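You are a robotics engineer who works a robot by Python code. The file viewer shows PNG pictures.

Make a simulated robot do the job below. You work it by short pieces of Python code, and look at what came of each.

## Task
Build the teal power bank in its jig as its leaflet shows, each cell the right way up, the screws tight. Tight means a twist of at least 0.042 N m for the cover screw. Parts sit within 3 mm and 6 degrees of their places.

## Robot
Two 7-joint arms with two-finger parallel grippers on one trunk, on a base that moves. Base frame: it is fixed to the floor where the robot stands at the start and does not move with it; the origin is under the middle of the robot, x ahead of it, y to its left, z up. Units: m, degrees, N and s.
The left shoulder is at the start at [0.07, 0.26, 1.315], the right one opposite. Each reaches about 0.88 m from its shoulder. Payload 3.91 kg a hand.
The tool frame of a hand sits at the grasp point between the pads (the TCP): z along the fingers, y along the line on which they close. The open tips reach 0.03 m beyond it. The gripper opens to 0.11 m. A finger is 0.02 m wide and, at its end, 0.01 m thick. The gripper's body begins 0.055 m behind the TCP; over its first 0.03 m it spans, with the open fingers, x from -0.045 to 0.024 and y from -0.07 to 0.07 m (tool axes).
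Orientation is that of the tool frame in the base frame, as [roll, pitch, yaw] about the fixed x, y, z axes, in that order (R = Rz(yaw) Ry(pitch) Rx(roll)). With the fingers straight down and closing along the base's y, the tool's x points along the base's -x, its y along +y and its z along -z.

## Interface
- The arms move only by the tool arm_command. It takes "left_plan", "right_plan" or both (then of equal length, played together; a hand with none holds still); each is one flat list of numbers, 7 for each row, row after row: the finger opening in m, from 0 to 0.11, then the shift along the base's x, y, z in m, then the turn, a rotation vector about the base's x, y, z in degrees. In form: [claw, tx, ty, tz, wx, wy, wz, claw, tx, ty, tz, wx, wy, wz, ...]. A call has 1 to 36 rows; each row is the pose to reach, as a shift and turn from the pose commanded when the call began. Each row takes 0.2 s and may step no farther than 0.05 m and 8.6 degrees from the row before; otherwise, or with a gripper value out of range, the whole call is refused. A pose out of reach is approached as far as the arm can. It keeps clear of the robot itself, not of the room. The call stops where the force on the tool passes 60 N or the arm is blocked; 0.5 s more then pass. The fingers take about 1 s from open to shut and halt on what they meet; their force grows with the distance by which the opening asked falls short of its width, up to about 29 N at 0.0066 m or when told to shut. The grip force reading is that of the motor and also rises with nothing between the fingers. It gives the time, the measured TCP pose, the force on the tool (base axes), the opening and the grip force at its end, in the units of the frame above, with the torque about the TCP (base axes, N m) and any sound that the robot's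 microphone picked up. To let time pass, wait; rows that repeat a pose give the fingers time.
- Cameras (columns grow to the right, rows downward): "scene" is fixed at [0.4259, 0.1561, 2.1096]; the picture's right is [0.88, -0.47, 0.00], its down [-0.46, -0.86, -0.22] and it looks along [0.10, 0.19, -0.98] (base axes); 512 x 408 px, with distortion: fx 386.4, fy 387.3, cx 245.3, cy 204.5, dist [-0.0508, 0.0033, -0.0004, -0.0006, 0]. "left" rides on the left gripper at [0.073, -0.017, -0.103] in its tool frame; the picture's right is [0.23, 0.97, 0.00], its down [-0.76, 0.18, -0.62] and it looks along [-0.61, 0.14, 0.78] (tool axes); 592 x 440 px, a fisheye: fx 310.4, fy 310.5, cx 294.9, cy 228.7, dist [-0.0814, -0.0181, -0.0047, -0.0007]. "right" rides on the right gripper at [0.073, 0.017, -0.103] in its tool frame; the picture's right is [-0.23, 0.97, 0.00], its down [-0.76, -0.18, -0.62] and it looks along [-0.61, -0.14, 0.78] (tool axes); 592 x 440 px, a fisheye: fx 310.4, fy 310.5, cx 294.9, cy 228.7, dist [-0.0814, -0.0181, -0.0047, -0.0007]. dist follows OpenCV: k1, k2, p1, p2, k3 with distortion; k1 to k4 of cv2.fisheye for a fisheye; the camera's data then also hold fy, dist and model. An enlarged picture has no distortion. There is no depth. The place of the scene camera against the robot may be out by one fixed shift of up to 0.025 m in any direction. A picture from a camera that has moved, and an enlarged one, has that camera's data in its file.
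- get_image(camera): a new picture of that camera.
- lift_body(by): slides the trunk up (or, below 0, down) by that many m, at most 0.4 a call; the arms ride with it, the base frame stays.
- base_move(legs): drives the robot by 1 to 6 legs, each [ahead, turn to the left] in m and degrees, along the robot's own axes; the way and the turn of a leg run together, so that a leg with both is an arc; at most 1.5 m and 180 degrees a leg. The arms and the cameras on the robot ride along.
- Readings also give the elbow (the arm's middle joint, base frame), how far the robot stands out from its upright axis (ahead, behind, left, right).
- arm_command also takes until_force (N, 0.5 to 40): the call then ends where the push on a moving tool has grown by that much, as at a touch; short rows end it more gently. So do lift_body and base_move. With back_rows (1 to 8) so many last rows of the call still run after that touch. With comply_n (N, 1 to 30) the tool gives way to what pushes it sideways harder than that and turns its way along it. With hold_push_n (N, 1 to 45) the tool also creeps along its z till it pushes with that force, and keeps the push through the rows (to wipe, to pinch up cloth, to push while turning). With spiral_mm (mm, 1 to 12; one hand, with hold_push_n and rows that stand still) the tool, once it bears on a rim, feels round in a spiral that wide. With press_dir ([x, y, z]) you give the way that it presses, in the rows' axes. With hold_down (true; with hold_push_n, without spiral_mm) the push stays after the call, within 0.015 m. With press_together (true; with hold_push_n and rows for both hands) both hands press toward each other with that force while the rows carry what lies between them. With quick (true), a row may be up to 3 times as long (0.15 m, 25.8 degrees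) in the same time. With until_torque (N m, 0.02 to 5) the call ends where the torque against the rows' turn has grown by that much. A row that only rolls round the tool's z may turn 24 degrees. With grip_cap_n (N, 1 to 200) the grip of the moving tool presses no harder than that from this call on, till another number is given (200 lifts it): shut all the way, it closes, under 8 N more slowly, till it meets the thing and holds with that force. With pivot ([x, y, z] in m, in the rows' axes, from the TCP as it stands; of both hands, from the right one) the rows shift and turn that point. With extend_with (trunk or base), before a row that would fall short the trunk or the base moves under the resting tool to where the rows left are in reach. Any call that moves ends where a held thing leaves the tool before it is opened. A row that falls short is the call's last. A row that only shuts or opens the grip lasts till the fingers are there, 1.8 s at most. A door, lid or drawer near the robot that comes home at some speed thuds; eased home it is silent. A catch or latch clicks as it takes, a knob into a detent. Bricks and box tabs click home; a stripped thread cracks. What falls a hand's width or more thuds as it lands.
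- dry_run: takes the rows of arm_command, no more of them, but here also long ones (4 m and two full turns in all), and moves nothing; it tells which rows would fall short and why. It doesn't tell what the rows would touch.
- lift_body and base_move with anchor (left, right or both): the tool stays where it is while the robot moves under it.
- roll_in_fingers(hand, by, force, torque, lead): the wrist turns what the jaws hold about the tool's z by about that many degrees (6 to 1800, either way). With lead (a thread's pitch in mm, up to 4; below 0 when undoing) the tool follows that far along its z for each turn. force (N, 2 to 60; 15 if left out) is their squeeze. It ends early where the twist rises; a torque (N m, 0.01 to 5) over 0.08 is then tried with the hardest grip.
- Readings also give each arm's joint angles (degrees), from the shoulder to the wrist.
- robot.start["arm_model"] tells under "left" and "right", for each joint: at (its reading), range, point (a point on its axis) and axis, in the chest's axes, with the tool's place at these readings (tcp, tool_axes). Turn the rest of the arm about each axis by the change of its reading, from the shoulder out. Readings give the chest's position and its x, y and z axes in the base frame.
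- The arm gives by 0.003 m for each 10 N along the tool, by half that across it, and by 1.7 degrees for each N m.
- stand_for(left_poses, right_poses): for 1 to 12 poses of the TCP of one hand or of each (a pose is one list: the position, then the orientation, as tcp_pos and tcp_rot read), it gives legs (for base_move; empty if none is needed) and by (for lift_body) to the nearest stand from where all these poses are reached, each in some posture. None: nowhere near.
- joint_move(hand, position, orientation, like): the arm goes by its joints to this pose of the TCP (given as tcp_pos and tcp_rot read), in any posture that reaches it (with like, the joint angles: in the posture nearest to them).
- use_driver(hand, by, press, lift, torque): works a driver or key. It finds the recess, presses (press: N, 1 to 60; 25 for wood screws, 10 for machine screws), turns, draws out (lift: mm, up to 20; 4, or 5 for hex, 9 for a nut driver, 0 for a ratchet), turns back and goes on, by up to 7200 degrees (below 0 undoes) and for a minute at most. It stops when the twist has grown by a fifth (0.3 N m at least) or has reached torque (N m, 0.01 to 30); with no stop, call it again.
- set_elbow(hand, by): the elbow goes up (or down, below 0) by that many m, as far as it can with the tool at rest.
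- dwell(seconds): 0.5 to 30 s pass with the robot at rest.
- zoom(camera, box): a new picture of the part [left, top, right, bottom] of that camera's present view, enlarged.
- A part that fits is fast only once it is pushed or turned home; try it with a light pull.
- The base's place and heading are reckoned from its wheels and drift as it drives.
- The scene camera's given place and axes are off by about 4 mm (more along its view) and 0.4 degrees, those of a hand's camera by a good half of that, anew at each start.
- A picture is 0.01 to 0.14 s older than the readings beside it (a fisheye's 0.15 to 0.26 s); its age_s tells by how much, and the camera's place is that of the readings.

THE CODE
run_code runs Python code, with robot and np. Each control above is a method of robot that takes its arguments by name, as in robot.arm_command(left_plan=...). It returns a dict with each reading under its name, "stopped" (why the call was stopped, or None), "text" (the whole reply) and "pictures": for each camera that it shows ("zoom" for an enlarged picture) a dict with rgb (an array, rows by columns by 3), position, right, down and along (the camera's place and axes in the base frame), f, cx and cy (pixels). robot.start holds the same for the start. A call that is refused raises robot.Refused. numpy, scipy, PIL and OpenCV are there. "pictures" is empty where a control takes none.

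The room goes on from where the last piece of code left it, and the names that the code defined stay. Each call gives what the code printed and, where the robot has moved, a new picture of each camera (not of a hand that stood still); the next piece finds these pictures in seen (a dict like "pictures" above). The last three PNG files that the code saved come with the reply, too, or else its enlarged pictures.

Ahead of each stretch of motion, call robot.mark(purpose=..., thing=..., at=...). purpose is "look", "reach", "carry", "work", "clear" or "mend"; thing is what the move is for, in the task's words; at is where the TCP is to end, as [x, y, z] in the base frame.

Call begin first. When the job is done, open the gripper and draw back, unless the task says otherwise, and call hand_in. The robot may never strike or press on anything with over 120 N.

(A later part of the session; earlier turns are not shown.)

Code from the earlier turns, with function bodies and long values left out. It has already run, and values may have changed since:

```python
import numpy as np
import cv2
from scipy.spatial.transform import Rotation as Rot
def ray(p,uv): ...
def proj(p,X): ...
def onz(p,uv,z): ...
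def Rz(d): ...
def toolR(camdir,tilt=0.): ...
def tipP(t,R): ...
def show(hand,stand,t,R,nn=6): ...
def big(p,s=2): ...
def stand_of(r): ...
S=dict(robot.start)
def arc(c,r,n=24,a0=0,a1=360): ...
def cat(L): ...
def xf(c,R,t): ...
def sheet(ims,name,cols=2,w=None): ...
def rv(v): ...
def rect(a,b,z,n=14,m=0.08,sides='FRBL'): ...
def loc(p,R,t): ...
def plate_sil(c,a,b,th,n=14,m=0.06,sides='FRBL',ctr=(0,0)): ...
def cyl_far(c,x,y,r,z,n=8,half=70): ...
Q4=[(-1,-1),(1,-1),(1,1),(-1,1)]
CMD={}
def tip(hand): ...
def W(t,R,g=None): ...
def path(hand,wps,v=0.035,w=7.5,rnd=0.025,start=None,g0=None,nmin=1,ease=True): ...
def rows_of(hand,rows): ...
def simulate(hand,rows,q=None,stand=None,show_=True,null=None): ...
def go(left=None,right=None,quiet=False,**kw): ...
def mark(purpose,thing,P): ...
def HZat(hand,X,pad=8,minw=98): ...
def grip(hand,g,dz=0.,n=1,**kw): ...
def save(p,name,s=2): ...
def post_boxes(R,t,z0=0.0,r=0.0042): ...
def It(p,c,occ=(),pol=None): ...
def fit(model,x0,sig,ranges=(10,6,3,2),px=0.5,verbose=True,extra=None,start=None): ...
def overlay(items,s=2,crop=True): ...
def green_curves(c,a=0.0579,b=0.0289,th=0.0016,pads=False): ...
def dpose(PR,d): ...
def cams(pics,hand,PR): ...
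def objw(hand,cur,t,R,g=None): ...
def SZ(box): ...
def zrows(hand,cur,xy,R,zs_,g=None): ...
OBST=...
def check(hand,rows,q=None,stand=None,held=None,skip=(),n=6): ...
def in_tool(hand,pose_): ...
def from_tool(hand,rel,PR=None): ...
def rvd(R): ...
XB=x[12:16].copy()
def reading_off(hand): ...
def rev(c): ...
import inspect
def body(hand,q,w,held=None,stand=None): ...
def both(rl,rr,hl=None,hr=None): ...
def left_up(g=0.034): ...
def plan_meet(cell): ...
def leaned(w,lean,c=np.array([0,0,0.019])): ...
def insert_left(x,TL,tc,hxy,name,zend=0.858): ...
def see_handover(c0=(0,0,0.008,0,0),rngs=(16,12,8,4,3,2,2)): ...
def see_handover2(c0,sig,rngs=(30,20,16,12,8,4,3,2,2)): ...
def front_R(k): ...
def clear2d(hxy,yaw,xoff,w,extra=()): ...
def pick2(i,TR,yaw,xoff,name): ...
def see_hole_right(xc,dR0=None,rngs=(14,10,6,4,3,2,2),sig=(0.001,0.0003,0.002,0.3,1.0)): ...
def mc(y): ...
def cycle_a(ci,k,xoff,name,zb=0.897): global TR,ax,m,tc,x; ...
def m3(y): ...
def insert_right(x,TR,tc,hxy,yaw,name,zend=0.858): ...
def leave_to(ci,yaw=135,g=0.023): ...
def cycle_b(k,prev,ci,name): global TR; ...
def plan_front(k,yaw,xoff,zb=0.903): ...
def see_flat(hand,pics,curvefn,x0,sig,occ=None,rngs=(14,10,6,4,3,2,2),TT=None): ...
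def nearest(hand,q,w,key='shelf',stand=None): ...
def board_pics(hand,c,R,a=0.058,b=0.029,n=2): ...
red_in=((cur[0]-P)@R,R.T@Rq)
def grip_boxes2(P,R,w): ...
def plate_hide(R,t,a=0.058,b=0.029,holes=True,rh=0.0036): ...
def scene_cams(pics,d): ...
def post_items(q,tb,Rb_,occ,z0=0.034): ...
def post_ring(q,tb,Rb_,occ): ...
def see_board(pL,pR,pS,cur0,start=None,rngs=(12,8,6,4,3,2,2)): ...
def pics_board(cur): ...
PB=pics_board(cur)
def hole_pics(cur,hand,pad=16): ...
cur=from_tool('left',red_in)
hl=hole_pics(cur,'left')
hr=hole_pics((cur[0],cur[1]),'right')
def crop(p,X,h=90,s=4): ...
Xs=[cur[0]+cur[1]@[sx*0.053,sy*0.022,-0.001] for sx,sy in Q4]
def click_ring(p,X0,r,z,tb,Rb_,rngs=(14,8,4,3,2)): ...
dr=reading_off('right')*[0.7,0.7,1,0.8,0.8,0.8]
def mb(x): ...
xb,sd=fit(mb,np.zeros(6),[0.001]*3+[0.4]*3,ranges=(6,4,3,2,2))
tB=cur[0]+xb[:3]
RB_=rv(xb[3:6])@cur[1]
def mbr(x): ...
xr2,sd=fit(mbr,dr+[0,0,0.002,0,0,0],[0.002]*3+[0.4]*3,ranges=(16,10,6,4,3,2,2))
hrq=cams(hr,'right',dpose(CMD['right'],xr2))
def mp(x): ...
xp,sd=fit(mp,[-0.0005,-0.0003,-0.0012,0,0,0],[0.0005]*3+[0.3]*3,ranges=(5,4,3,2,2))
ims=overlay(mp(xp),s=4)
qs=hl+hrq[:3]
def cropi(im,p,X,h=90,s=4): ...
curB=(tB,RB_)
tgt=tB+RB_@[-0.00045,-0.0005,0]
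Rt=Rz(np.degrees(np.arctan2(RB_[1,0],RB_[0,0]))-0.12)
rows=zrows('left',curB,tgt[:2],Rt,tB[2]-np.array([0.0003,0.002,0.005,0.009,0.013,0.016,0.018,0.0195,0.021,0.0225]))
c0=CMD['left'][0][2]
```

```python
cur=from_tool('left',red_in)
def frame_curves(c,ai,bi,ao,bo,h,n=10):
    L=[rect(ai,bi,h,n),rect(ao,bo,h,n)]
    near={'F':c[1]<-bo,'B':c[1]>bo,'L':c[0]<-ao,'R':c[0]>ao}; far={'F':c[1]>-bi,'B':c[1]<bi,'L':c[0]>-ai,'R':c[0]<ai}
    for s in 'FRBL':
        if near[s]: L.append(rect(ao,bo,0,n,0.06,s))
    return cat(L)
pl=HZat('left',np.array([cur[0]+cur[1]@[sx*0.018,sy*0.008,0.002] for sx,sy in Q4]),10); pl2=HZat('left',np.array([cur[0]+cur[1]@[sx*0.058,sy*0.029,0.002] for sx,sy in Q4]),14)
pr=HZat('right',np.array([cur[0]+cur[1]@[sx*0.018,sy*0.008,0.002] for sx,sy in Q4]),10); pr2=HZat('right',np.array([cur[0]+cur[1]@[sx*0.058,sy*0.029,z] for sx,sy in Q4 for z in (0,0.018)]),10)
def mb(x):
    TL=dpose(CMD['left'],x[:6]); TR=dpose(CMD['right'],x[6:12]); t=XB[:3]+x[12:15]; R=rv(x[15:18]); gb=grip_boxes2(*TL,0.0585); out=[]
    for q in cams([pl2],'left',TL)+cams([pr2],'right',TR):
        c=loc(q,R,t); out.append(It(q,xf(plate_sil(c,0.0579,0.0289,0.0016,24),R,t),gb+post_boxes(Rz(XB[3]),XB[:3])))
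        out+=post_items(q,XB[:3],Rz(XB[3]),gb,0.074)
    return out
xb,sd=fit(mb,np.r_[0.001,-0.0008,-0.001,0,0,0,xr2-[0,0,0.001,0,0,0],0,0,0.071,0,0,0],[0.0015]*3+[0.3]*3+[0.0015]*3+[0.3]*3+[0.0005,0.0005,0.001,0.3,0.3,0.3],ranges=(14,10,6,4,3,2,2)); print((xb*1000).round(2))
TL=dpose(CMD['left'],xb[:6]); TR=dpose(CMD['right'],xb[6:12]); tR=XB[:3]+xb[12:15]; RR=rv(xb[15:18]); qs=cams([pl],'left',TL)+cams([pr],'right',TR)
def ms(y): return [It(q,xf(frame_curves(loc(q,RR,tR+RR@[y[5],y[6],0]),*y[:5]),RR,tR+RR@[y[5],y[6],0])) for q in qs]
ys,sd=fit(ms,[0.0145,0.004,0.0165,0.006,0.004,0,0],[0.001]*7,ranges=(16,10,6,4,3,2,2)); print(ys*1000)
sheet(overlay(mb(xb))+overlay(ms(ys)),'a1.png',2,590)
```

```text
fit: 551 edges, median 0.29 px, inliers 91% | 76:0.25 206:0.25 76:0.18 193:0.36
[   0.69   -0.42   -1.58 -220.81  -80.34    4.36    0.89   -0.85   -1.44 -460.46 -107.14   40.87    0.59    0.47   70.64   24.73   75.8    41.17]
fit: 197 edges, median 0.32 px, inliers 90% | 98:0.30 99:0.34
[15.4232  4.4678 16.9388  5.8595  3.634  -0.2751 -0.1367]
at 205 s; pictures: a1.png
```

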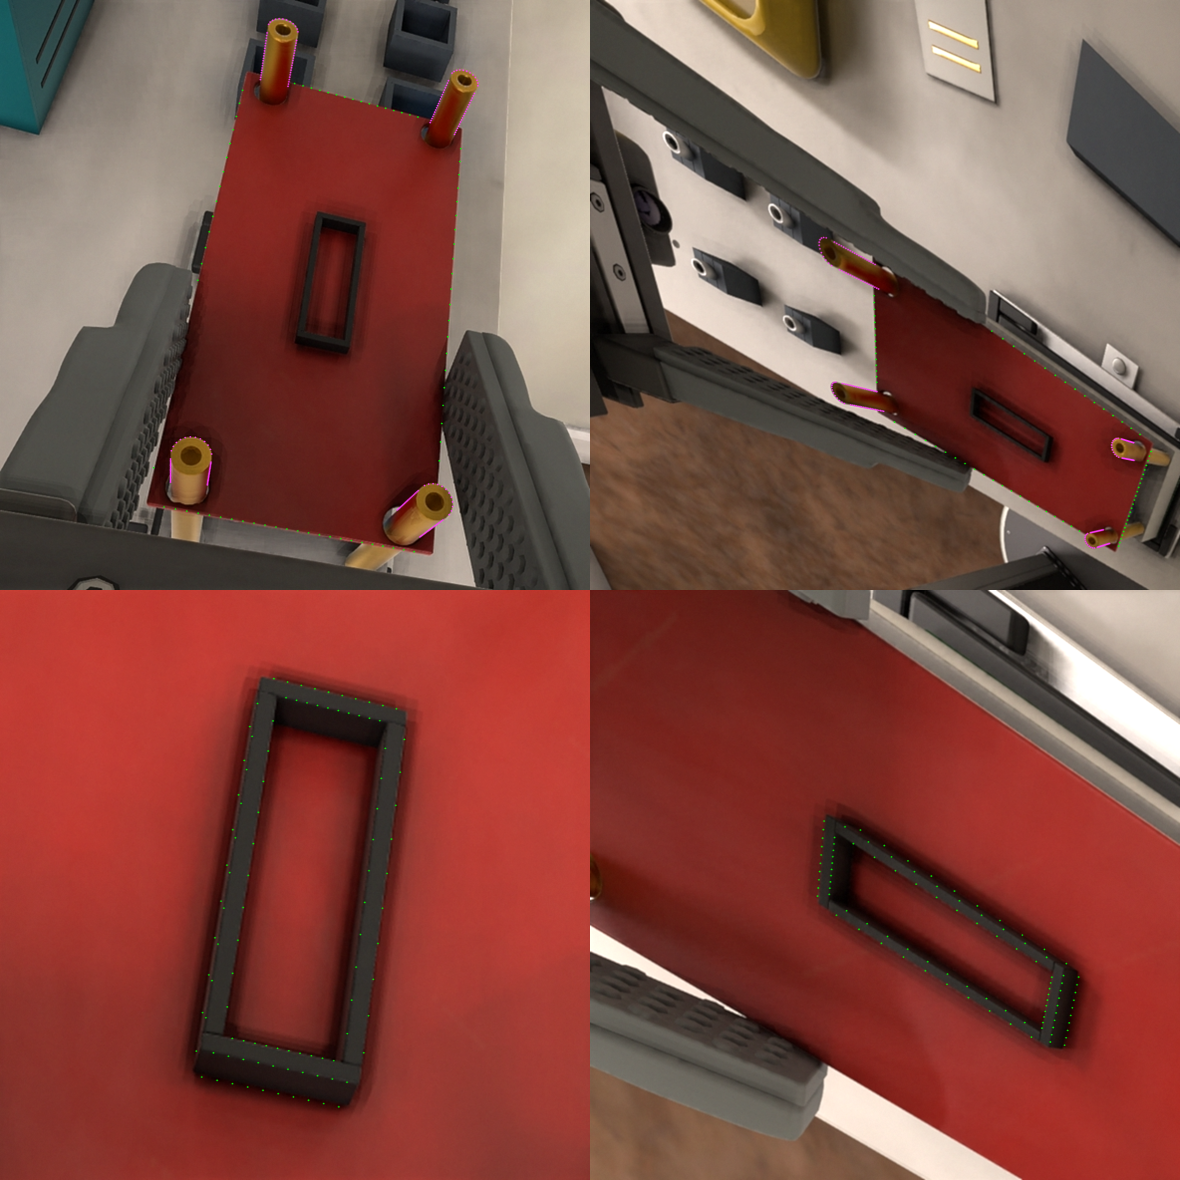

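```python
XR=np.r_[tR,0.04]; SOCK=dict(ai=0.0154,bi=0.0044,ao=0.0169,bo=0.0059,h=0.0037)
OBST['stack']=([-0.056,-0.03,0.847],[0.064,0.034,0.929]); OBST.pop('red'); OBST['cells']=([0.127,-0.042,0.847],[0.303,0.04,0.872])
t=tip('left'); R=CMD['left'][1]; BC=np.array([-0.3464,0.1204,0.855])
for tl in (0,15):
    Rb=toolR(82,tl)
    wp=[W(t+[-0.012,0,0.035],R,0.075),W([-0.12,0.04,0.985],Rot.from_rotvec(Rot.from_matrix(Rb@R.T).as_rotvec()*0.35).as_matrix()@R,0.09),W([BC[0]+0.02,BC[1]-0.012,0.93],Rb,0.105),W([BC[0],BC[1]-0.005,0.885],Rb,0.105)]
    rl=path('left',wp,g0=0.072,w=8.2,rnd=0.02); ev=check('left',rl,n=7)
    r2=path('left',[W([BC[0],BC[1]-0.005,0.852],Rb),W([BC[0],BC[1]-0.005,0.90],Rb),W([-0.12,0.04,0.975],toolR(87,tl+6)),W([0.004,-0.003,0.975],toolR(90,tl+9)),W([0.004,-0.003,0.931],toolR(90,tl+9))],start=rl[-1][:2],g0=0.083)
    ev2=check('left',r2,q=ev[-1][0],n=7)
    A=body('right',S['right_joint angles'],0.05); print(min((np.linalg.norm(A[:,None,:3]-B_[None,:,:3],axis=2)-A[:,None,3]-B_[None,:,3]).min() for B_ in [body('left',e[0],0.083) for e in ev2]))
```

```text
left 16 rows err 0.0000 margin 16 end [  76.   47. -123.  107.  -50.  -21.  -18.] [-0.53  0.14  1.33] stack 5@0 postsL 11@0 shelf 26@13 phone 54@15 tray 58@14 leaf 61@15 postsR 64@0
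left 17 rows err 0.0000 margin 9 end [  78.  -10. -115.   86.  -71.  -18.   33.] [-0.17  0.07  1.32] postsL -2@16 postsR -2@16 stack -2@16 shelf 38@3 tray 47@4 phone 53@1 leaf 54@1
0.026402447526738097
left 16 rows err 0.0000 margin 14 end [  72.   49. -124.  116.  -44.  -44.  -17.] [-0.54  0.13  1.31] stack 5@0 postsL 11@0 phone 53@15 tray 59@14 postsR 64@0 shelf 66@14 leaf 76@12
left 17 rows err 0.0000 margin 0 end [  77.  -19. -122.   86.  -80.  -28.   47.] [-0.13  0.03  1.32] stack -4@16 postsL -3@16 postsR -3@16 tray 45@4 phone 49@1 shelf 68@2 screws 78@5
0.0248875337993596
at 205 s; pictures: none, as the robot has not moved
```

```python
st=stand_of(S); DC=np.array([0.0113,0.3055,0.858])
def disp_job(hand,q,start,zt,tl,via):
    st2=tuple(st[:3])+(zt,)
    for z_ in np.linspace(st[3],zt,6): q=simulate(hand,[(*start,0.05)],q,tuple(st[:3])+(z_,),show_=False)[0][0]
    Rd=toolR(97.5,tl)
    r1=path(hand,via+[W([0.02,0.20,0.93],Rd),W([0.012,0.285,0.88],Rd),W([0.0113,0.3075,0.858],Rd)],start=start,g0=0.05); ev=check(hand,r1,q=q,stand=st2,skip=('display',),n=4)
    r2=path(hand,[W([0.012,0.285,0.88],Rd),W([0.0,0.18,0.93],Rd),W([-0.014,0.06,0.975],toolR(90,tl)),W([-0.016,0.003,0.97],toolR(90,tl)),W([-0.016,0.003,0.945],toolR(90,tl))],start=r1[-1][:2],g0=0.033); print('    ',end=''); ev=check(hand,r2,q=ev[-1][0],stand=st2,skip=('display',),n=4)
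for tl in (35,45):
  for zt in (1.41,1.3):
    print(tl,zt); disp_job('right',np.array(S['right_joint angles']),CMD['right'],zt,tl,[W([0.07,0.10,0.99],toolR(110,25))])
    disp_job('left',ev2[-1][0]*0+np.array([78,-10,-115,86,-71,-18,33.]),W([0.004,-0.003,0.97],toolR(90,9))[:2],zt,tl,[W([0.01,0.1,0.97],toolR(94,30))])
```

```text
35 1.41
right 13 rows err 0.0382 margin 0 end [  67.  -19. -147.   26.  -15.    6.  -44.] [ 0.07 -0.09  1.25] shelf 7@9 shell 24@6 postsR 36@2 wall 45@0
    right 12 rows err 0.1523 margin 0 end [ 53.  13. -91. 111. -71. -70. -36.] [ 0.24 -0.19  1.18] shelf -2@7 postsL 3@11 stack 8@11 shell 30@3
left 12 rows err 0.0282 margin 0 end [  65.  -18. -147.   19.  -48.   -3.    6.] [-0.15  0.01  1.24] shelf 10@8 postsR 21@1 postsL 25@0 shell 27@8
    left 12 rows err 0.0508 margin 0 end [  79.  -23. -129.   93.  -84.  -31.   61.] [-0.11  0.01  1.33] postsL 3@10 shelf 4@3 stack 6@11 shell 23@3
35 1.3
right 13 rows err 0.0000 margin 7 end [  74.  -16. -115.   30.  -33.   -3.  -70.] [ 0.09 -0.07  1.19] shelf 7@9 shell 24@6 postsR 36@2 wall 36@0
    right 12 rows err 0.0000 margin 0 end [  87.   -2. -112.  126.  -83.  -49.   16.] [ 0.19 -0.08  1.27] postsL 4@11 stack 8@11 shelf 11@2 shell 26@2
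left 12 rows err 0.0000 margin 0 end [  80.  -14. -133.   36.  -58.  -10.    4.] [-0.15  0.06  1.22] shelf 10@8 postsR 21@1 postsL 25@0 shell 27@8
    left 12 rows err 0.0138 margin 0 end [  98.  -23. -121.  109.  -84.  -17.   69.] [-0.11  0.02  1.33] postsL 2@11 stack 8@11 shelf 11@2 shell 26@2
45 1.41
right 13 rows err 0.0190 margin 0 end [  56.  -22. -147.    6.   -7.    6.  -51.] [ 0.04 -0.12  1.19] shell 12@9 shelf 31@10 postsR 36@2 wall 45@0
    right 12 rows err 0.0090 margin 0 end [  77.   -1. -134.  114.  -42.  -74.  -14.] [ 0.19 -0.09  1.3 ] postsL 2@11 stack 7@11 shell 14@2 shelf 32@1
left 12 rows err 0.0056 margin 0 end [ 52. -19. -74.   3.  -0. -46. -82.] [-0.15 -0.02  1.2 ] shell 12@8 postsR 21@1 postsL 25@0 shelf 29@8
    left 12 rows err 0.0781 margin 0 end [  78.  -23. -131.   93.  -84.  -36.   62.] [-0.12  0.01  1.32] postsL -2@11 stack -2@11 shelf 11@3 shell 18@1
45 1.3
right 13 rows err 0.0000 margin 16 end [  72.   -7. -113.   46.  -21.  -17.  -71.] [ 0.14 -0.08  1.18] shell 12@9 shelf 31@10 postsR 36@2 wall 36@0
    right 12 rows err 0.0000 margin 0 end [  95.  -17. -132.  129.  -83.  -61.   44.] [ 0.1  -0.05  1.31] postsL 2@11 stack 7@11 shell 14@2 shelf 32@1
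left 12 rows err 0.0000 margin 0 end [  78.  -17. -139.   39.  -59.  -19.   12.] [-0.14  0.04  1.21] shell 12@8 postsR 21@1 postsL 25@0 shelf 29@8
    left 12 rows err 0.0449 margin 0 end [  98.  -23. -123.  110.  -84.  -21.   70.] [-0.11  0.02  1.33] postsL 1@10 stack 5@11 shell 14@2 shelf 32@1
at 205 s; pictures: none, as the robot has not moved
```

```python
for zt in (1.3,1.2):
    st2=tuple(st[:3])+(zt,)
    print('trunk',zt,'pick'); show('right',st2,[0.0113,0.3075,0.858],toolR(97.5,42),7)
    print('trunk',zt,'place'); show('right',st2,[-0.016,0.003,0.945],toolR(90,42),9)
```

```text
trunk 1.3 pick
  branch 49
     [  81.  -16. -145.   45.  -14.   -5.  -39.] mrg 2 clr 0.051 bench [ 0.1  -0.06  1.22]
     [  76.  -11. -124.   44.  -22.  -10.  -60.] mrg 12 clr 0.051 bench [ 0.12 -0.07  1.2 ]
     [  70.   -8. -102.   42.  -27.  -17.  -80.] mrg 15 clr 0.051 bench [ 0.14 -0.09  1.17]
     [  63.   -7.  -81.   42.  -29.  -26. -101.] mrg 16 clr 0.051 bench [ 0.14 -0.1   1.13]
     [  55.   -8.  -61.   43.  -27.  -35. -123.] mrg 15 clr 0.051 bench [ 0.13 -0.12  1.1 ]
     [  48.  -11.  -43.   44.  -20.  -43. -146.] mrg 12 clr 0.051 bench [ 0.1  -0.13  1.07]
     [  42.  -16.  -27.   46.  -10.  -47. -170.] mrg 2 clr 0.051 bench [ 0.07 -0.15  1.05]
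  branch 3
     [ 40. -21. -16.  46.  -1. -49. 172.] mrg 0 clr 0.051 bench [ 0.04 -0.15  1.05]
     [ 40. -22. -14.  46.   0. -49. 169.] mrg 1 clr 0.051 bench [ 0.03 -0.15  1.05]
     [ 39. -23. -12.  46.   2. -49. 166.] mrg 0 clr 0.051 bench [ 0.03 -0.15  1.05]
trunk 1.3 place
  branch 9
     [ 105.  -22. -140.  129.  -59.  -57.   35.] mrg 1 clr 0.140 bench [ 0.06 -0.06  1.36]
     [ 103.  -20. -138.  129.  -62.  -57.   34.] mrg 3 clr 0.140 bench [ 0.07 -0.06  1.36]
     [ 102.  -19. -136.  129.  -65.  -57.   34.] mrg 4 clr 0.140 bench [ 0.08 -0.06  1.35]
     [ 100.  -17. -135.  129.  -68.  -57.   34.] mrg 6 clr 0.140 bench [ 0.09 -0.06  1.34]
     [  99.  -16. -133.  129.  -71.  -57.   34.] mrg 7 clr 0.140 bench [ 0.1  -0.06  1.33]
     [  97.  -14. -131.  129.  -73.  -58.   33.] mrg 9 clr 0.140 bench [ 0.11 -0.06  1.33]
     [  96.  -13. -129.  129.  -76.  -58.   33.] mrg 8 clr 0.140 bench [ 0.12 -0.06  1.32]
     [  94.  -11. -127.  129.  -79.  -58.   33.] mrg 5 clr 0.140 bench [ 0.13 -0.06  1.31]
     [  92.  -10. -125.  129.  -82.  -58.   33.] mrg 2 clr 0.140 bench [ 0.14 -0.06  1.3 ]
  branch 58
     [  69.    8. -131.  129.   84.  -96. -147.] mrg 0 clr 0.139 wall [ 0.23 -0.13  1.15]
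     [  59.   15. -116.  129.   64.  -95. -146.] mrg 15 clr 0.116 wall [ 0.26 -0.18  1.1 ]
     [  48.   18. -100.  129.   45.  -94. -144.] mrg 15 clr 0.114 wall [ 0.26 -0.23  1.05]
     [  37.   19.  -83.  129.   25.  -94. -141.] mrg 15 clr 0.131 wall [ 0.24 -0.27  1.01]
     [  26.   16.  -67.  129.    6.  -94. -139.] mrg 15 clr 0.140 bench [ 0.21 -0.31  0.97]
     [  16.   10.  -51.  129.  -14.  -94. -136.] mrg 15 clr 0.140 bench [ 0.15 -0.34  0.94]
     [   8.    2.  -36.  129.  -35.  -94. -133.] mrg 15 clr 0.140 bench [ 0.09 -0.36  0.93]
     [   2.   -9.  -23.  129.  -56.  -95. -131.] mrg 14 clr 0.140 bench [ 0.02 -0.36  0.93]
     [  -1.  -23.   -7.  129.  -80.  -96. -128.] mrg 0 clr 0.140 bench [-0.06 -0.35  0.95]
trunk 1.2 pick
  branch 56
     [  98.  -15. -146.   62.  -15.   -5.  -29.] mrg 1 clr 0.051 bench [ 0.11 -0.06  1.22]
     [  90.   -8. -123.   60.  -29.  -11.  -50.] mrg 15 clr 0.051 bench [ 0.15 -0.06  1.18]
     [ 80.  -3. -99.  57. -39. -21. -70.] mrg 20 clr 0.051 bench [ 0.17 -0.08  1.13]
     [ 70.  -3. -75.  56. -43. -34. -91.] mrg 20 clr 0.051 bench [ 0.17 -0.09  1.08]
     [  59.   -5.  -53.   56.  -42.  -47. -114.] mrg 18 clr 0.051 bench [ 0.15 -0.11  1.03]
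     [  50.  -10.  -35.   59.  -33.  -58. -139.] mrg 13 clr 0.051 bench [ 0.12 -0.13  0.98]
     [  43.  -17.  -22.   62.  -14.  -65. -169.] mrg 3 clr 0.051 bench [ 0.06 -0.14  0.96]
  branch 1
     [ 41. -23. -15.  62.   2. -66. 169.] mrg 0 clr 0.051 bench [ 0.03 -0.14  0.96]
trunk 1.2 place
  branch 13
     [ 128.  -22. -135.  138.  -46.  -46.   34.] mrg 1 clr 0.140 bench [ 0.04 -0.11  1.39]
     [ 127.  -21. -133.  138.  -49.  -46.   34.] mrg 2 clr 0.140 bench [ 0.05 -0.1   1.39]
     [ 124.  -18. -130.  138.  -55.  -46.   35.] mrg 5 clr 0.140 bench [ 0.06 -0.1   1.38]
     [ 122.  -17. -129.  138.  -58.  -45.   36.] mrg 6 clr 0.140 bench [ 0.07 -0.09  1.37]
     [ 119.  -15. -125.  138.  -64.  -45.   36.] mrg 6 clr 0.140 bench [ 0.09 -0.09  1.36]
     [ 117.  -14. -124.  139.  -67.  -45.   37.] mrg 5 clr 0.140 bench [ 0.1  -0.09  1.35]
     [ 114.  -12. -120.  139.  -73.  -44.   37.] mrg 5 clr 0.140 bench [ 0.11 -0.08  1.33]
     [ 112.  -11. -119.  139.  -76.  -44.   38.] mrg 5 clr 0.140 bench [ 0.12 -0.08  1.32]
     [ 109.   -9. -115.  139.  -82.  -44.   38.] mrg 2 clr 0.140 bench [ 0.13 -0.08  1.31]
  branch 47
     [  84.    5. -127.  139.   83. -109. -142.] mrg 1 clr 0.140 bench [ 0.23 -0.1   1.14]
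     [  76.   10. -116.  139.   70. -111. -143.] mrg 4 clr 0.121 wall [ 0.25 -0.12  1.09]
     [  64.   13. -101.  138.   55. -112. -145.] mrg 3 clr 0.115 wall [ 0.26 -0.15  1.03]
     [  53.   14.  -87.  138.   41. -113. -147.] mrg 2 clr 0.114 bench [ 0.25 -0.19  0.97]
     [  41.   11.  -72.  138.   26. -114. -149.] mrg 1 clr 0.109 bench [ 0.21 -0.22  0.92]
     [  32.    7.  -60.  138.   13. -114. -151.] mrg 1 clr 0.123 bench [ 0.17 -0.25  0.89]
     [  22.   -0.  -47.  138.   -2. -114. -153.] mrg 1 clr 0.140 bench [ 0.11 -0.28  0.86]
     [  13.  -10.  -35.  138.  -18. -114. -156.] mrg 1 clr 0.140 bench [ 0.04 -0.3   0.85]
     [   7.  -21.  -23.  138.  -35. -113. -158.] mrg 2 clr 0.140 bench [-0.04 -0.31  0.86]
at 205 s; pictures: none, as the robot has not moved
```

```python
t=tip('left'); R=CMD['left'][1]; Rb=toolR(82,0)
wp=[W(t+[-0.010,0,0.035],R,0.075),W([-0.12,0.04,0.985],Rot.from_rotvec(Rot.from_matrix(Rb@R.T).as_rotvec()*0.35).as_matrix()@R,0.09),W([BC[0]+0.025,BC[1]-0.012,0.925],Rb,0.106),W([BC[0],BC[1]-0.005,0.88],Rb,0.106)]
rl=path('left',wp,g0=0.074,w=8.2,rnd=0.02); ev=check('left',rl,n=7)
print([((a[0]+a[1]@[0,0,0.03])*1000).round(0).astype(int).tolist() for a in rl])
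mark('clear','red board',rl[2][0]); grip('left',0.074,quiet=True); print(S['left_width'])
mark('reach','blue board',rl[-1][0]); r=go(left=rl+[rl[-1]])
p=HZat('left',np.array([BC+[sx*0.06,sy*0.04,0] for sx,sy in Q4]),5); save(p,'a1.png',2)
```

```text
left 16 rows err 0.0000 margin 17 end [  75.   47. -123.  106.  -50.  -21.  -18.] [-0.53  0.14  1.32] stack 6@0 postsL 11@0 shelf 30@13 phone 52@15 tray 54@14 leaf 59@15 postsR 64@0
[[-15, 2, 943], [-28, 5, 966], [-50, 14, 972], [-73, 23, 976], [-97, 32, 981], [-121, 40, 983], [-146, 50, 976], [-172, 60, 968], [-198, 69, 960], [-224, 78, 952], [-250, 86, 945], [-276, 95, 937], [-302, 103, 930], [-325, 109, 916], [-341, 114, 890], [-346, 115, 880]]
0.0741
left tip [-347.   115.6  880.9] off [-0.4  0.3  0.9] [-0.2  0.2  0.1] w 106.3 grip 0.1 F [0.1 0.2 0. ] M [ 0.03  0.02 -0.03]
   q [74, 47, -122, 106, -50, -21, -18] elbow [-0.53  0.14  1.32] clear 0.057 shelf trunk 1.415
   t 209.4 stopped: None ["left joints allow a turn about the tool's z of: [160.0, -190.0]"]
at 209 s; pictures: scene, left, a1.png
```

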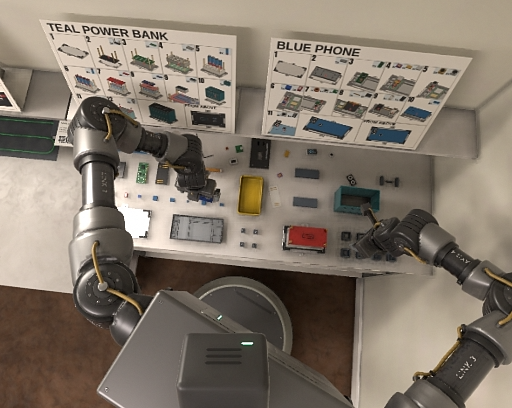

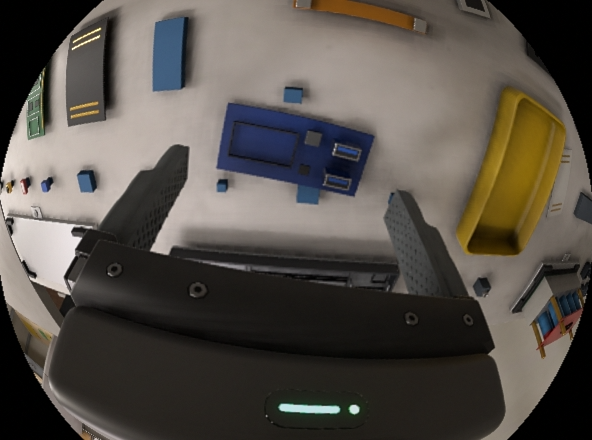

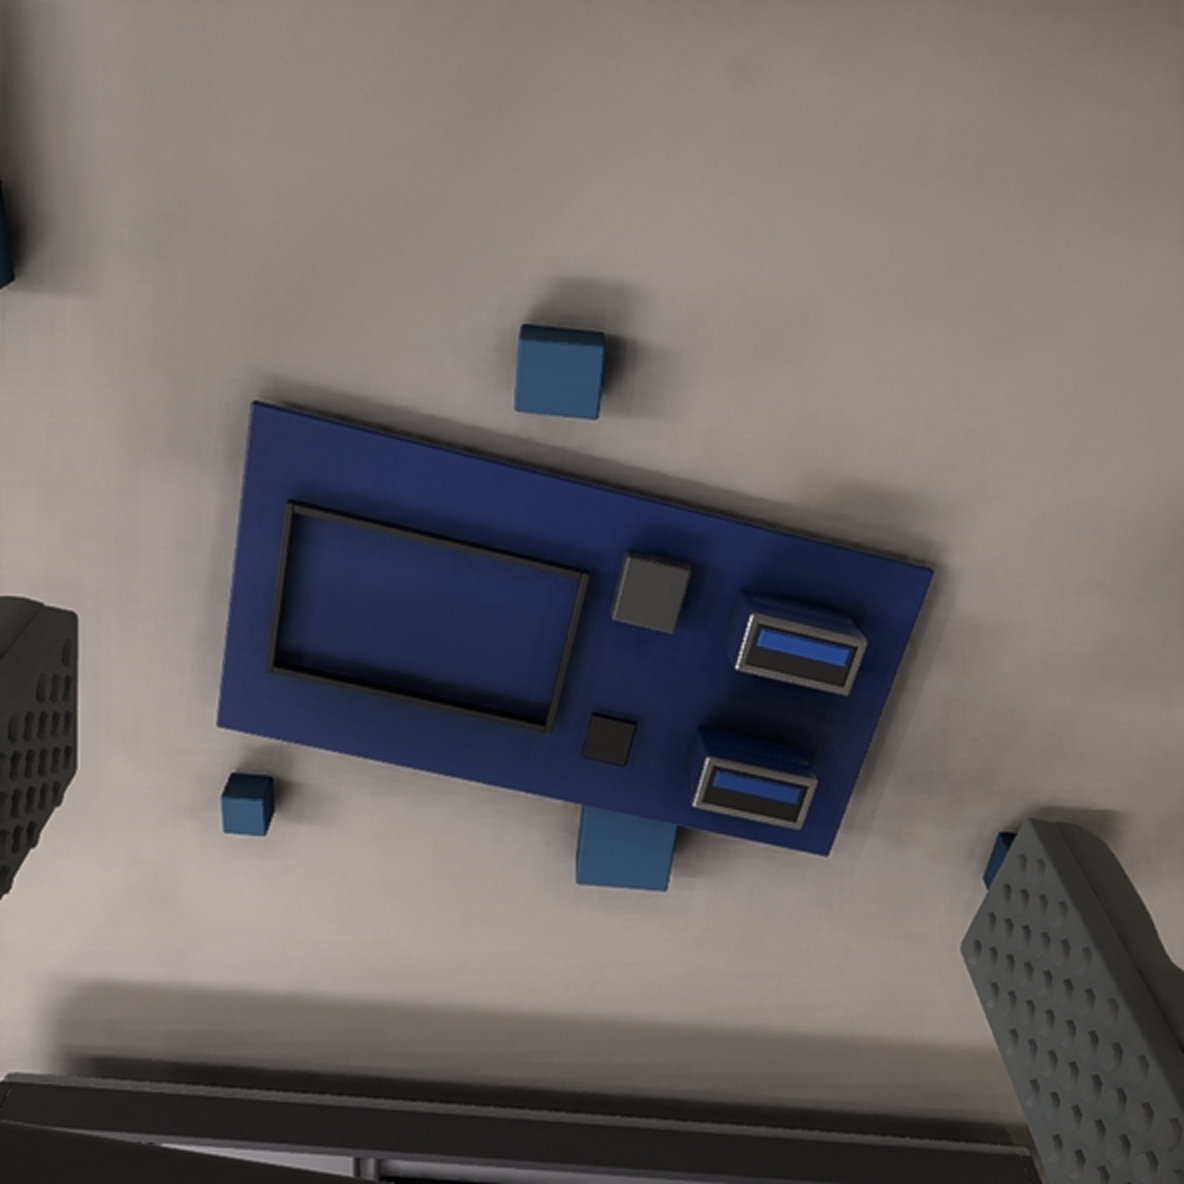

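```python
from scipy.optimize import least_squares
pb_=p; UV=np.array([(218,725),(828,856),(934,571),(254,404)])/2-0.25
def bpose(x): return x[:3],Rz(x[3])@rv([x[4],x[5],0])
def res(x):
    t,R=bpose(x); X=t+np.array([[sx*x[6],sy*x[7],0] for sx,sy in Q4])@R.T
    return np.r_[(proj(pb_,X)-UV).ravel()/0.5,(x[6]-0.0417)/0.0003]
s=least_squares(res,[*BC,-8,-9,0,0.0417,0.02]); xB=s.x; print(xB.round(4),s.fun.round(1))
t,R=bpose(xB); print((t+np.array([[sx*xB[6],sy*xB[7],0] for sx,sy in Q4])@R.T)*1000)
def onplane(p,uv,t,R,h=0):
    o=np.array(p['position']); d=ray(p,uv); d=d[1] if isinstance(d,tuple) else d; n=R[:,2]; s_=((t+n*h-o)@n)/(d@n); return (o+d*s_-t)@R
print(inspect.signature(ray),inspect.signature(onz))
for nm,uv,h_ in (('frame RL',(289,501),0.002),('frame RR',(589,574),0.002),('frame FR',(551,731),0.002),('frame FL',(268,669),0.002),('usb1 RL',(749,613),0.011),('usb1 FR',(848,695),0.011),('usb2 RL',(705,755),0.011),('usb2 FR',(802,828),0.011),('usb2 base RL',(702,728),0),('usb2 base RR',(808,753),0),('usb1 base RL',(740,594),0)):
    print(nm,(onplane(pb_,np.array(uv)/2,t,R,h_)*1000).round(1))
for nm,uv in (('blockL top RL',(226,796)),('blockL top FR',(266,835)),('blockL base RL',(231,773)),('blockL base RR',(273,776)),('blockR base RL',(1000,833)),('blockR top FL',(987,886))):
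    print(nm,[onz(pb_,np.array(uv)/2,z).round(4) for z in (0.850,0.856)])
```

```text
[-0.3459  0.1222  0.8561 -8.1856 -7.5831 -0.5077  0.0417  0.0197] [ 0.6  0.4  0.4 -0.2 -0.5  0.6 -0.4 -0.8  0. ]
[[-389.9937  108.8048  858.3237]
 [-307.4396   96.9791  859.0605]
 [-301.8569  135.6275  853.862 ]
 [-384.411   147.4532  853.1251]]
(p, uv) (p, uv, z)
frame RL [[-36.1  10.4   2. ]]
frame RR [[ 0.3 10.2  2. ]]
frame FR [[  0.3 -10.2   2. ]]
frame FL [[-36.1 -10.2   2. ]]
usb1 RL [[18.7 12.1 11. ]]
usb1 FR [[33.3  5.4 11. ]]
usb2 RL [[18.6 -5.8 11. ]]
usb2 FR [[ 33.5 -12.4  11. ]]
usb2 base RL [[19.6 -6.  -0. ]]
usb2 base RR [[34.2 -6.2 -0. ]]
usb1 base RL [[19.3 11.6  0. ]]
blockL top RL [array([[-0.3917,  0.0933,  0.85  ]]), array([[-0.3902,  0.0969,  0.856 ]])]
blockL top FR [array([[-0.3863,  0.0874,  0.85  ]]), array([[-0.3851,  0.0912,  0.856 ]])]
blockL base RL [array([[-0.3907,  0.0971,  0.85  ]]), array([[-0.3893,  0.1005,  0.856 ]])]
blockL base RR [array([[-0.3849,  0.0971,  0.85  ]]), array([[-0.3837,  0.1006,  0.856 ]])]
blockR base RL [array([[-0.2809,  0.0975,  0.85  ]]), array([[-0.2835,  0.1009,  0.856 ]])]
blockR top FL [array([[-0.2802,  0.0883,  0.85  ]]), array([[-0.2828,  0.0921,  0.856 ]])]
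at 209 s; pictures: none, as the robot has not moved
```

```python
BL=dict(a=0.042,b=0.020,fu=-0.018,fao=0.0184,fbo=0.0104,fai=0.0172,fbi=0.0092,fh=0.002,uu=0.0265,uv=0.0092,ua=0.0073,ub=0.0033,uh=0.011)
def shift(c,d): return (c[0]+np.array(d),c[1])
def blue_boxes(R,t,B=None):
    B=B or BL; return [(R,t,[B['uu']-B['ua']+3e-4,s*B['uv']-B['ub']+3e-4,0],[B['uu']+B['ua']-3e-4,s*B['uv']+B['ub']-3e-4,B['uh']-3e-4]) for s in (-1,1)]
def blue_items(q,R,t,occ,B=None):
    B=B or BL; c=loc(q,R,t); o=occ+blue_boxes(R,t,B); cf=c-[B['fu'],0,0]
    fr=cat([plate_sil(cf-[0,0,B['fh']],B['fao'],B['fbo'],B['fh'],10)]); fr=shift(fr,[B['fu'],0,B['fh']])
    far={'F':cf[1]>-B['fbi'],'B':cf[1]<B['fbi'],'L':cf[0]>-B['fai'],'R':cf[0]<B['fai']}
    fi=cat([shift(rect(B['fai'],B['fbi'],0 if far[s] else B['fh'],10,0.08,s),[B['fu'],0,0]) for s in 'FRBL'])
    us=cat([shift(rect(B['ua'],B['ub'],B['uh'],6,0.15),[B['uu'],s*B['uv'],0]) for s in (-1,1)])
    return [It(q,xf(plate_sil(c,B['a'],B['b'],0.0016,20),R,t),o),It(q,xf(cat([fr,fi]),R,t),o),It(q,xf(us,R,t),occ)]
pz=[HZat('left',np.array([t+R@[u_,v_,0] for u_ in us for v_ in (-0.022,0.022)]),8) for us in ((-0.044,0.004),(-0.004,0.044))]
keys=['b','fu','fao','fbo','fai','fbi','fh','uu','uv','ua','ub','uh']
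def mB(x):
    t,R=bpose(x); B=dict(BL); B.update(zip(keys,x[6:])); return sum([blue_items(q,R,t,[],B) for q in pz],[])
x0=np.r_[xB[:6],[BL[k] for k in keys]]; x0[:3]=np.array(pb_['position'])+(xB[:3]-pb_['position'])*0.042/0.0417
xB2,sd=fit(mB,x0,[0.001]*3+[0.5,1,1]+[0.0003]+[0.0005]*5+[0.0008]+[0.0005]*4+[0.0015],ranges=(8,6,4,3,2,2)); print(xB2[:6].round(4),sd[:6].round(4),dict(zip(keys,(xB2[6:]*1000).round(2).tolist())))
sheet(overlay(mB(xB2)),'a1.png',2,800)
```

```text
fit: 254 edges, median 0.09 px, inliers 93% | 47:0.06 77:0.14 48:0.07 34:0.15 48:0.05
[-0.346   0.122   0.8556 -8.2436 -7.3296 -0.3005] [0.     0.     0.0001 0.0667 0.2702 0.2077] {'b': 19.97, 'fu': -17.65, 'fao': 18.01, 'fbo': 9.74, 'fai': 17.3, 'fbi': 9.33, 'fh': 1.93, 'uu': 26.13, 'uv': 9.03, 'ua': 7.23, 'ub': 3.5, 'uh': 11.54}
at 209 s; pictures: a1.png
```

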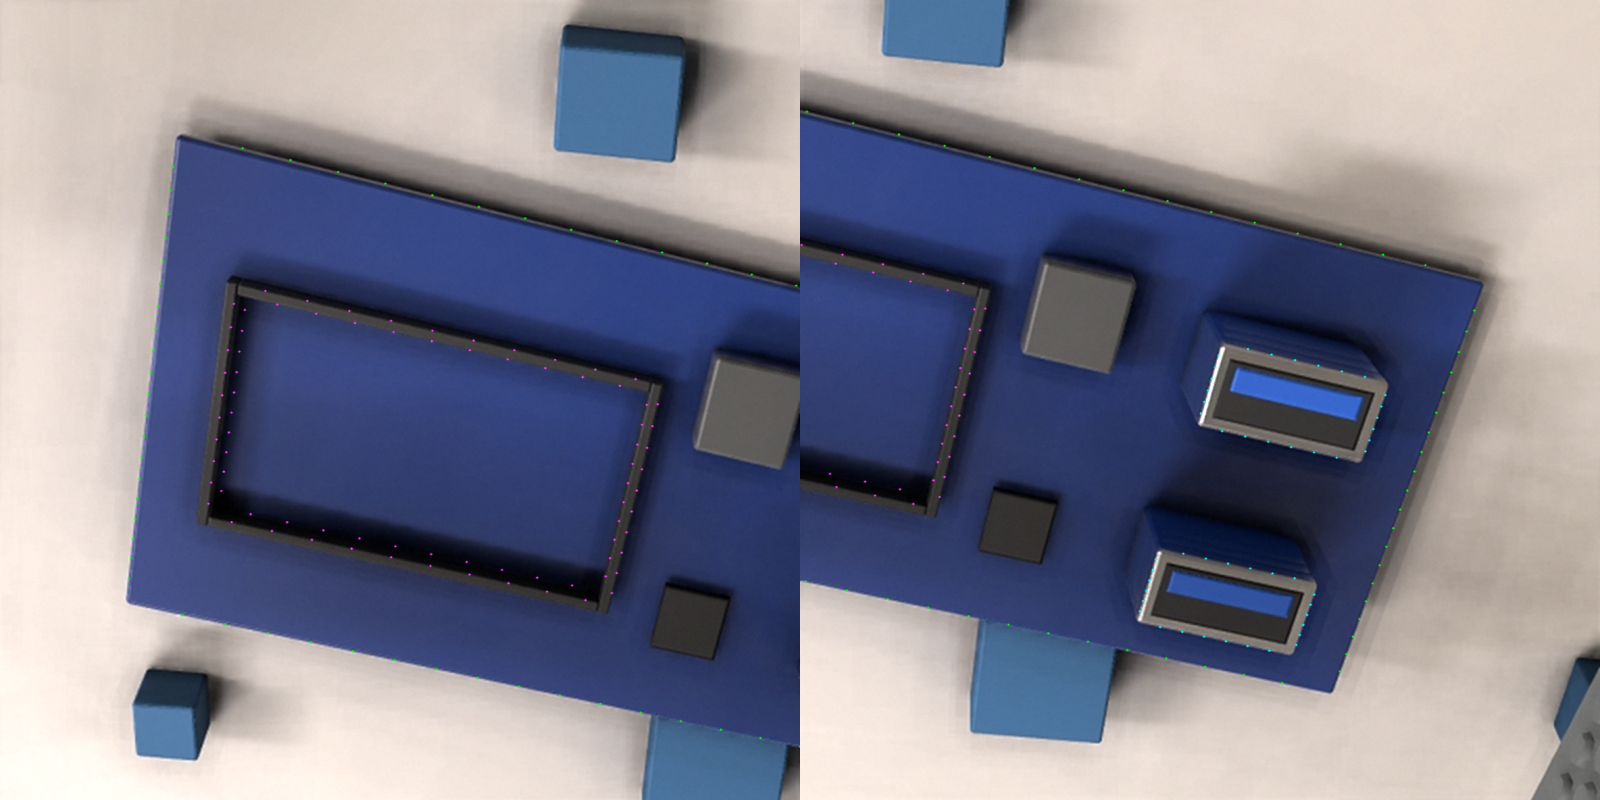

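```python
BL.update(uu=0.0261,uv=0.0090,ua=0.0072,ub=0.0035,uh=0.0115)
tb2,Rb2=bpose(xB2); Rg=Rb2@toolR(90,2.3); tg=tb2+Rb2@[0,-0.005,-0.0034]; print(tg,rvd(Rg@CMD['left'][1].T))
rl=path('left',[W(tg+[0,0,0.008],Rg,0.096),W(tg,Rg,0.094)],v=0.006,rnd=0.003); check('left',rl)
mark('reach','blue board',tipP(tg,Rg)); r=go(left=rl,until_force=4)
if not r['stopped']:
    r=grip('left',0.0)
def see_blue(t,R,pics=None,rngs=(12,8,6,4,3,2,2)):
    pz=pics or [HZat('left',np.array([t+R@[u_,v_,0] for u_ in us for v_ in (-0.022,0.022)]),8) for us in ((-0.044,0.004),(-0.004,0.044))]
    gb=grip_boxes2(*CMD['left'],S['left_width']+0.002)
    def m(x): return sum([blue_items(q,rv(x[3:6])@R,t+x[:3],gb)[::2] for q in pz],[])
    x,sd=fit(m,np.zeros(6),[0.001]*3+[1.5,0.7,0.7],ranges=rngs); print((x*1000).round(2),(sd*1000).round(2)); return (t+x[:3],rv(x[3:6])@R),m(x)
curB,it=see_blue(tb2,Rb2); sheet(overlay(it),'a1.png',2,700)
```

```text
[-0.3468  0.1167  0.8529] [-5.0216  0.4132 -0.2374]
left 7 rows err 0.0000 margin 25 end [  71.   45. -122.   98.  -48.  -14.  -23.] [-0.52  0.14  1.31] shelf 31@6 leaf 31@6 phone 52@1 tray 57@2 bench 88@6 screws 114@0
left tip [-347.7  116.2  853.4] off [-1.1 -0.4  0.5] [-0.2 -0.4 -0.2] w 94.0 grip 0.1 F [-0.2 -0.8  0.2] M [ 0.01  0.04 -0.02]
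   q [71, 45, -121, 97, -48, -13, -24] elbow [-0.52  0.14  1.31] clear 0.029 shelf trunk 1.415
   t 211.1 stopped: None ["left joints allow a turn about the tool's z of: [150.0, -200.0]"]
left tip [-347.4  115.8  853.1] off [-0.8 -0.7  0.2] [-0.2 -0.4 -0.2] w 83.1 grip 29.1 F [ 0.1 -0.7 -0.4] M [0.03 0.02 0.  ]
   q [71, 45, -121, 97, -48, -13, -24] elbow [-0.52  0.14  1.31] clear 0.030 shelf trunk 1.415
   t 212.3 stopped: None ['left_mean force: [0.09, -0.15, 0.29]', 'right_mean force: [-0.32, -0.24, -0.09]', "left joints allow a turn about the tool's z of: [150.0, -200.0]"]
fit: 139 edges, median 0.25 px, inliers 83% | 47:0.16 44:0.25 48:0.48
[  -0.13   -1.6    -0.52 -287.55  189.72  327.51] [ 0.02  0.04  0.05 89.06 91.72 61.88]
at 212 s; pictures: scene, left, a1.png
```

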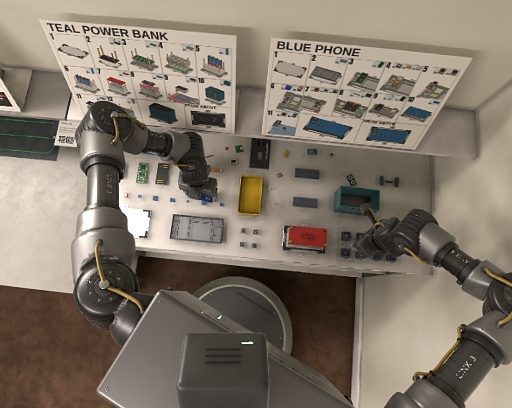

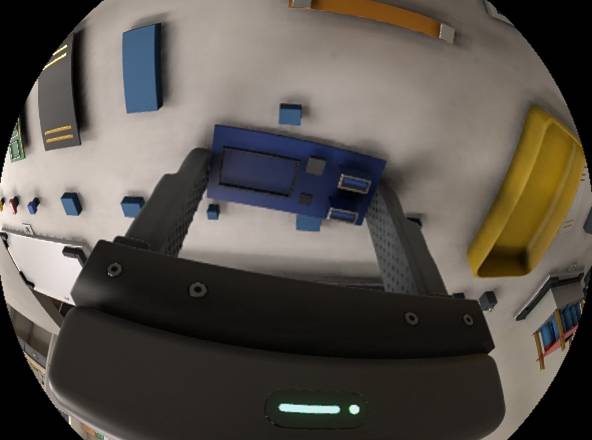

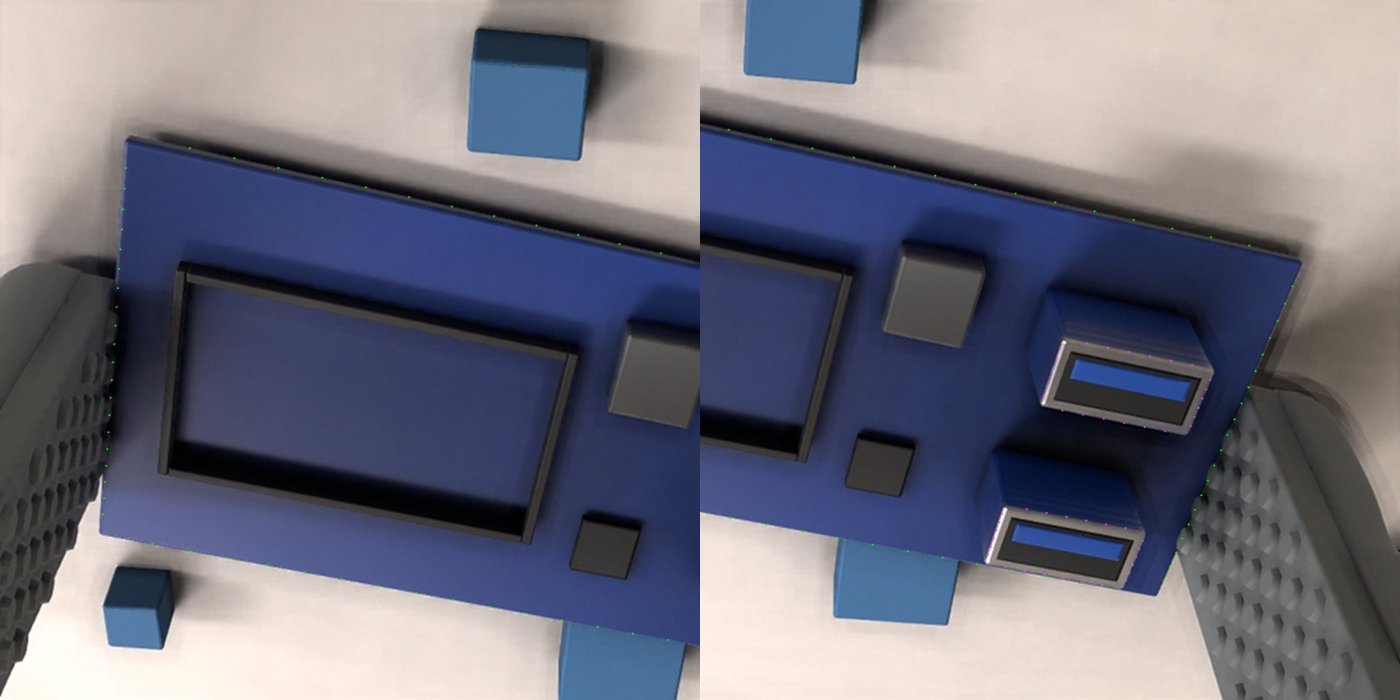

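```python
blue_in=in_tool('left',curB); print(blue_in[0]*1000)
hp=np.array([blue_in[0]+blue_in[1]@[a,b,-0.0016] for a in np.linspace(-0.042,0.042,7) for b in (-0.02,0,0.02)]+[blue_in[0]+blue_in[1]@[a,0,-0.007] for a in (-0.015,0.015)])
SC=XR[:2]+[-0.0001,-0.0001]
wp=[objw('left',curB,curB[0]+[0,-0.002,0.02],curB[1]),objw('left',curB,[-0.27,0.085,0.925],Rz(-6)@rv([-3,0,0])),objw('left',curB,[-0.12,0.025,0.975],Rz(-2)),objw('left',curB,[*SC,0.975],Rz(0)),objw('left',curB,[*SC,0.9465],Rz(0))]
rl=path('left',wp,v=0.035,rnd=0.010); ev=check('left',rl,held=hp,n=8); both(rl,[(*CMD['right'],0.05)],hp)
print([((a[0]+a[1]@blue_in[0])*1000).round(0).astype(int).tolist() for a in rl])
print(robot.dry_run(left_plan=rows_of('left',rl))['text'])
```

```text
[ 3.5818  0.1004 27.4614]
left 15 rows err 0.0000 margin 11 end [  78.   -6. -112.   86.  -70.  -12.   28.] [-0.19  0.09  1.33] postsR -2@14 postsL -1@14 stack 9@14 shelf 34@0 leaf 36@0 tray 38@2 phone 44@1 screws 71@4
both [376, 354, 324, 294, 263, 233, 201, 170, 140, 109, 77, 46, 20, 28, 30]
[[-346, 119, 866], [-330, 111, 886], [-304, 100, 903], [-279, 89, 919], [-251, 77, 931], [-222, 66, 941], [-193, 54, 951], [-164, 43, 960], [-135, 31, 970], [-104, 22, 975], [-72, 16, 975], [-40, 10, 975], [-8, 4, 975], [5, 2, 957], [5, 2, 946]]
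every row is in reach
at 212 s; pictures: scene
```

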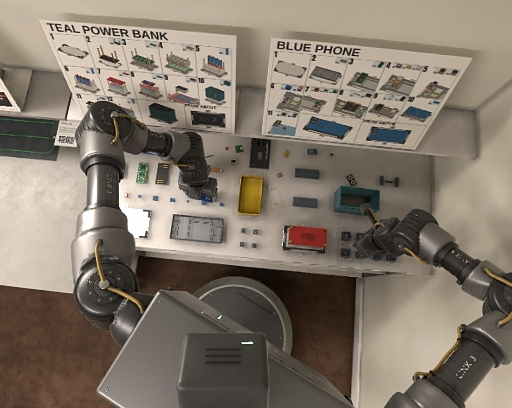

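```python
A=body('right',S['right_joint angles'],0.05); B_=body('left',ev[12][0],0.083,hp); D=np.linalg.norm(A[:,None,:3]-B_[None,:,:3],axis=2)-A[:,None,3]-B_[None,:,3]; i,j_=np.unravel_index(D.argmin(),D.shape); print(i,j_,A[i],B_[j_])
wp=[objw('left',curB,curB[0]+[0,-0.002,0.02],curB[1]),objw('left',curB,[-0.27,0.085,0.925],Rz(-6)@rv([-3,0,0])),objw('left',curB,[-0.12,0.025,0.972],Rz(-2)),objw('left',curB,[SC[0]-0.003,SC[1],0.970],Rz(0))]
rl=path('left',wp,v=0.035,rnd=0.010)+zrows('left',curB,SC,Rz(0),[0.962,0.952,0.9465,0.9465])
rr=[(*CMD['right'],0.05)]*7+path('right',[(CMD['right'][0]+[0.018,0.008,0],CMD['right'][1],0.05)],v=0.008)
check('left',rl,held=hp,n=4); check('right',rr,n=3); both(rl,rr,hp)
```

```text
144 123 [0.0713 0.0336 1.1113 0.    ] [0.0581 0.018  1.1084 0.    ]
left 18 rows err 0.0000 margin 12 end [  78.   -6. -112.   86.  -70.  -13.   28.] [-0.19  0.09  1.33] postsR -2@16 postsL -1@16 stack 9@16 shelf 34@0
right 11 rows err 0.0000 margin 27 end [  88.   25. -120.   97.  -52.   -6.  -89.] [ 0.34 -0.17  1.39] wall 39@10 postsR 63@0 stack 71@0
both [376, 354, 324, 294, 263, 232, 201, 172, 147, 123, 94, 64, 40, 34, 35, 41, 45, 45]
at 212 s; pictures: none, as the robot has not moved
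```

```python
mark('carry','blue board',rl[-1][0]); r=go(left=rl,right=rr)
cur=from_tool('left',blue_in)
pL=[HZat('left',np.array([[XB[0]+sx*0.058,XB[1]+sy*0.03,z] for sy in (-1,1) for z in (0.927,0.947)]+[[XB[0],XB[1],0.94]]),8) for sx in (-1,1)]
pR=[HZat('right',np.array([[XB[0]+sx*0.058,XB[1]+sy*0.03,z] for sx,sy in Q4 for z in (0.927,0.947)]),6)]
pS=[SZ([275,212,340,262])]
sheet([np.clip(big(p,2)*1.3,0,255).astype(np.uint8) for p in pL+pR+pS],'a1.png',2,590)
```

```text
left tip [  5.9  -2.1 944.6] off [ 1.5 -0.5  0.8] [-0.1  0.  -0.4] w 83.1 grip 28.9 F [0.5 0.2 0.4] M [ 0.03  0.04 -0.01]
   q [79, -7, -113, 86, -69, -11, 28] elbow [-0.19  0.09  1.33] clear 0.143 shelf trunk 1.413
right tip [167.7   8.  973.5] off [-0.3  0.2 -1.5] [-0.4  0.1 -0.1] w 50.0 grip 0.1 F [-0.4  0.   0.6] M [-0.02  0.01  0.  ]
   q [88, 24, -119, 97, -52, -5, -89] elbow [ 0.33 -0.17  1.39] clear 0.040 wall trunk 1.413
   t 216.0 stopped: None ["left joints allow a turn about the tool's z of: [220.0, -150.0]", "right joints allow a turn about the tool's z of: [270.0, -90.0]"]
at 216 s; pictures: scene, right, left, a1.png
```

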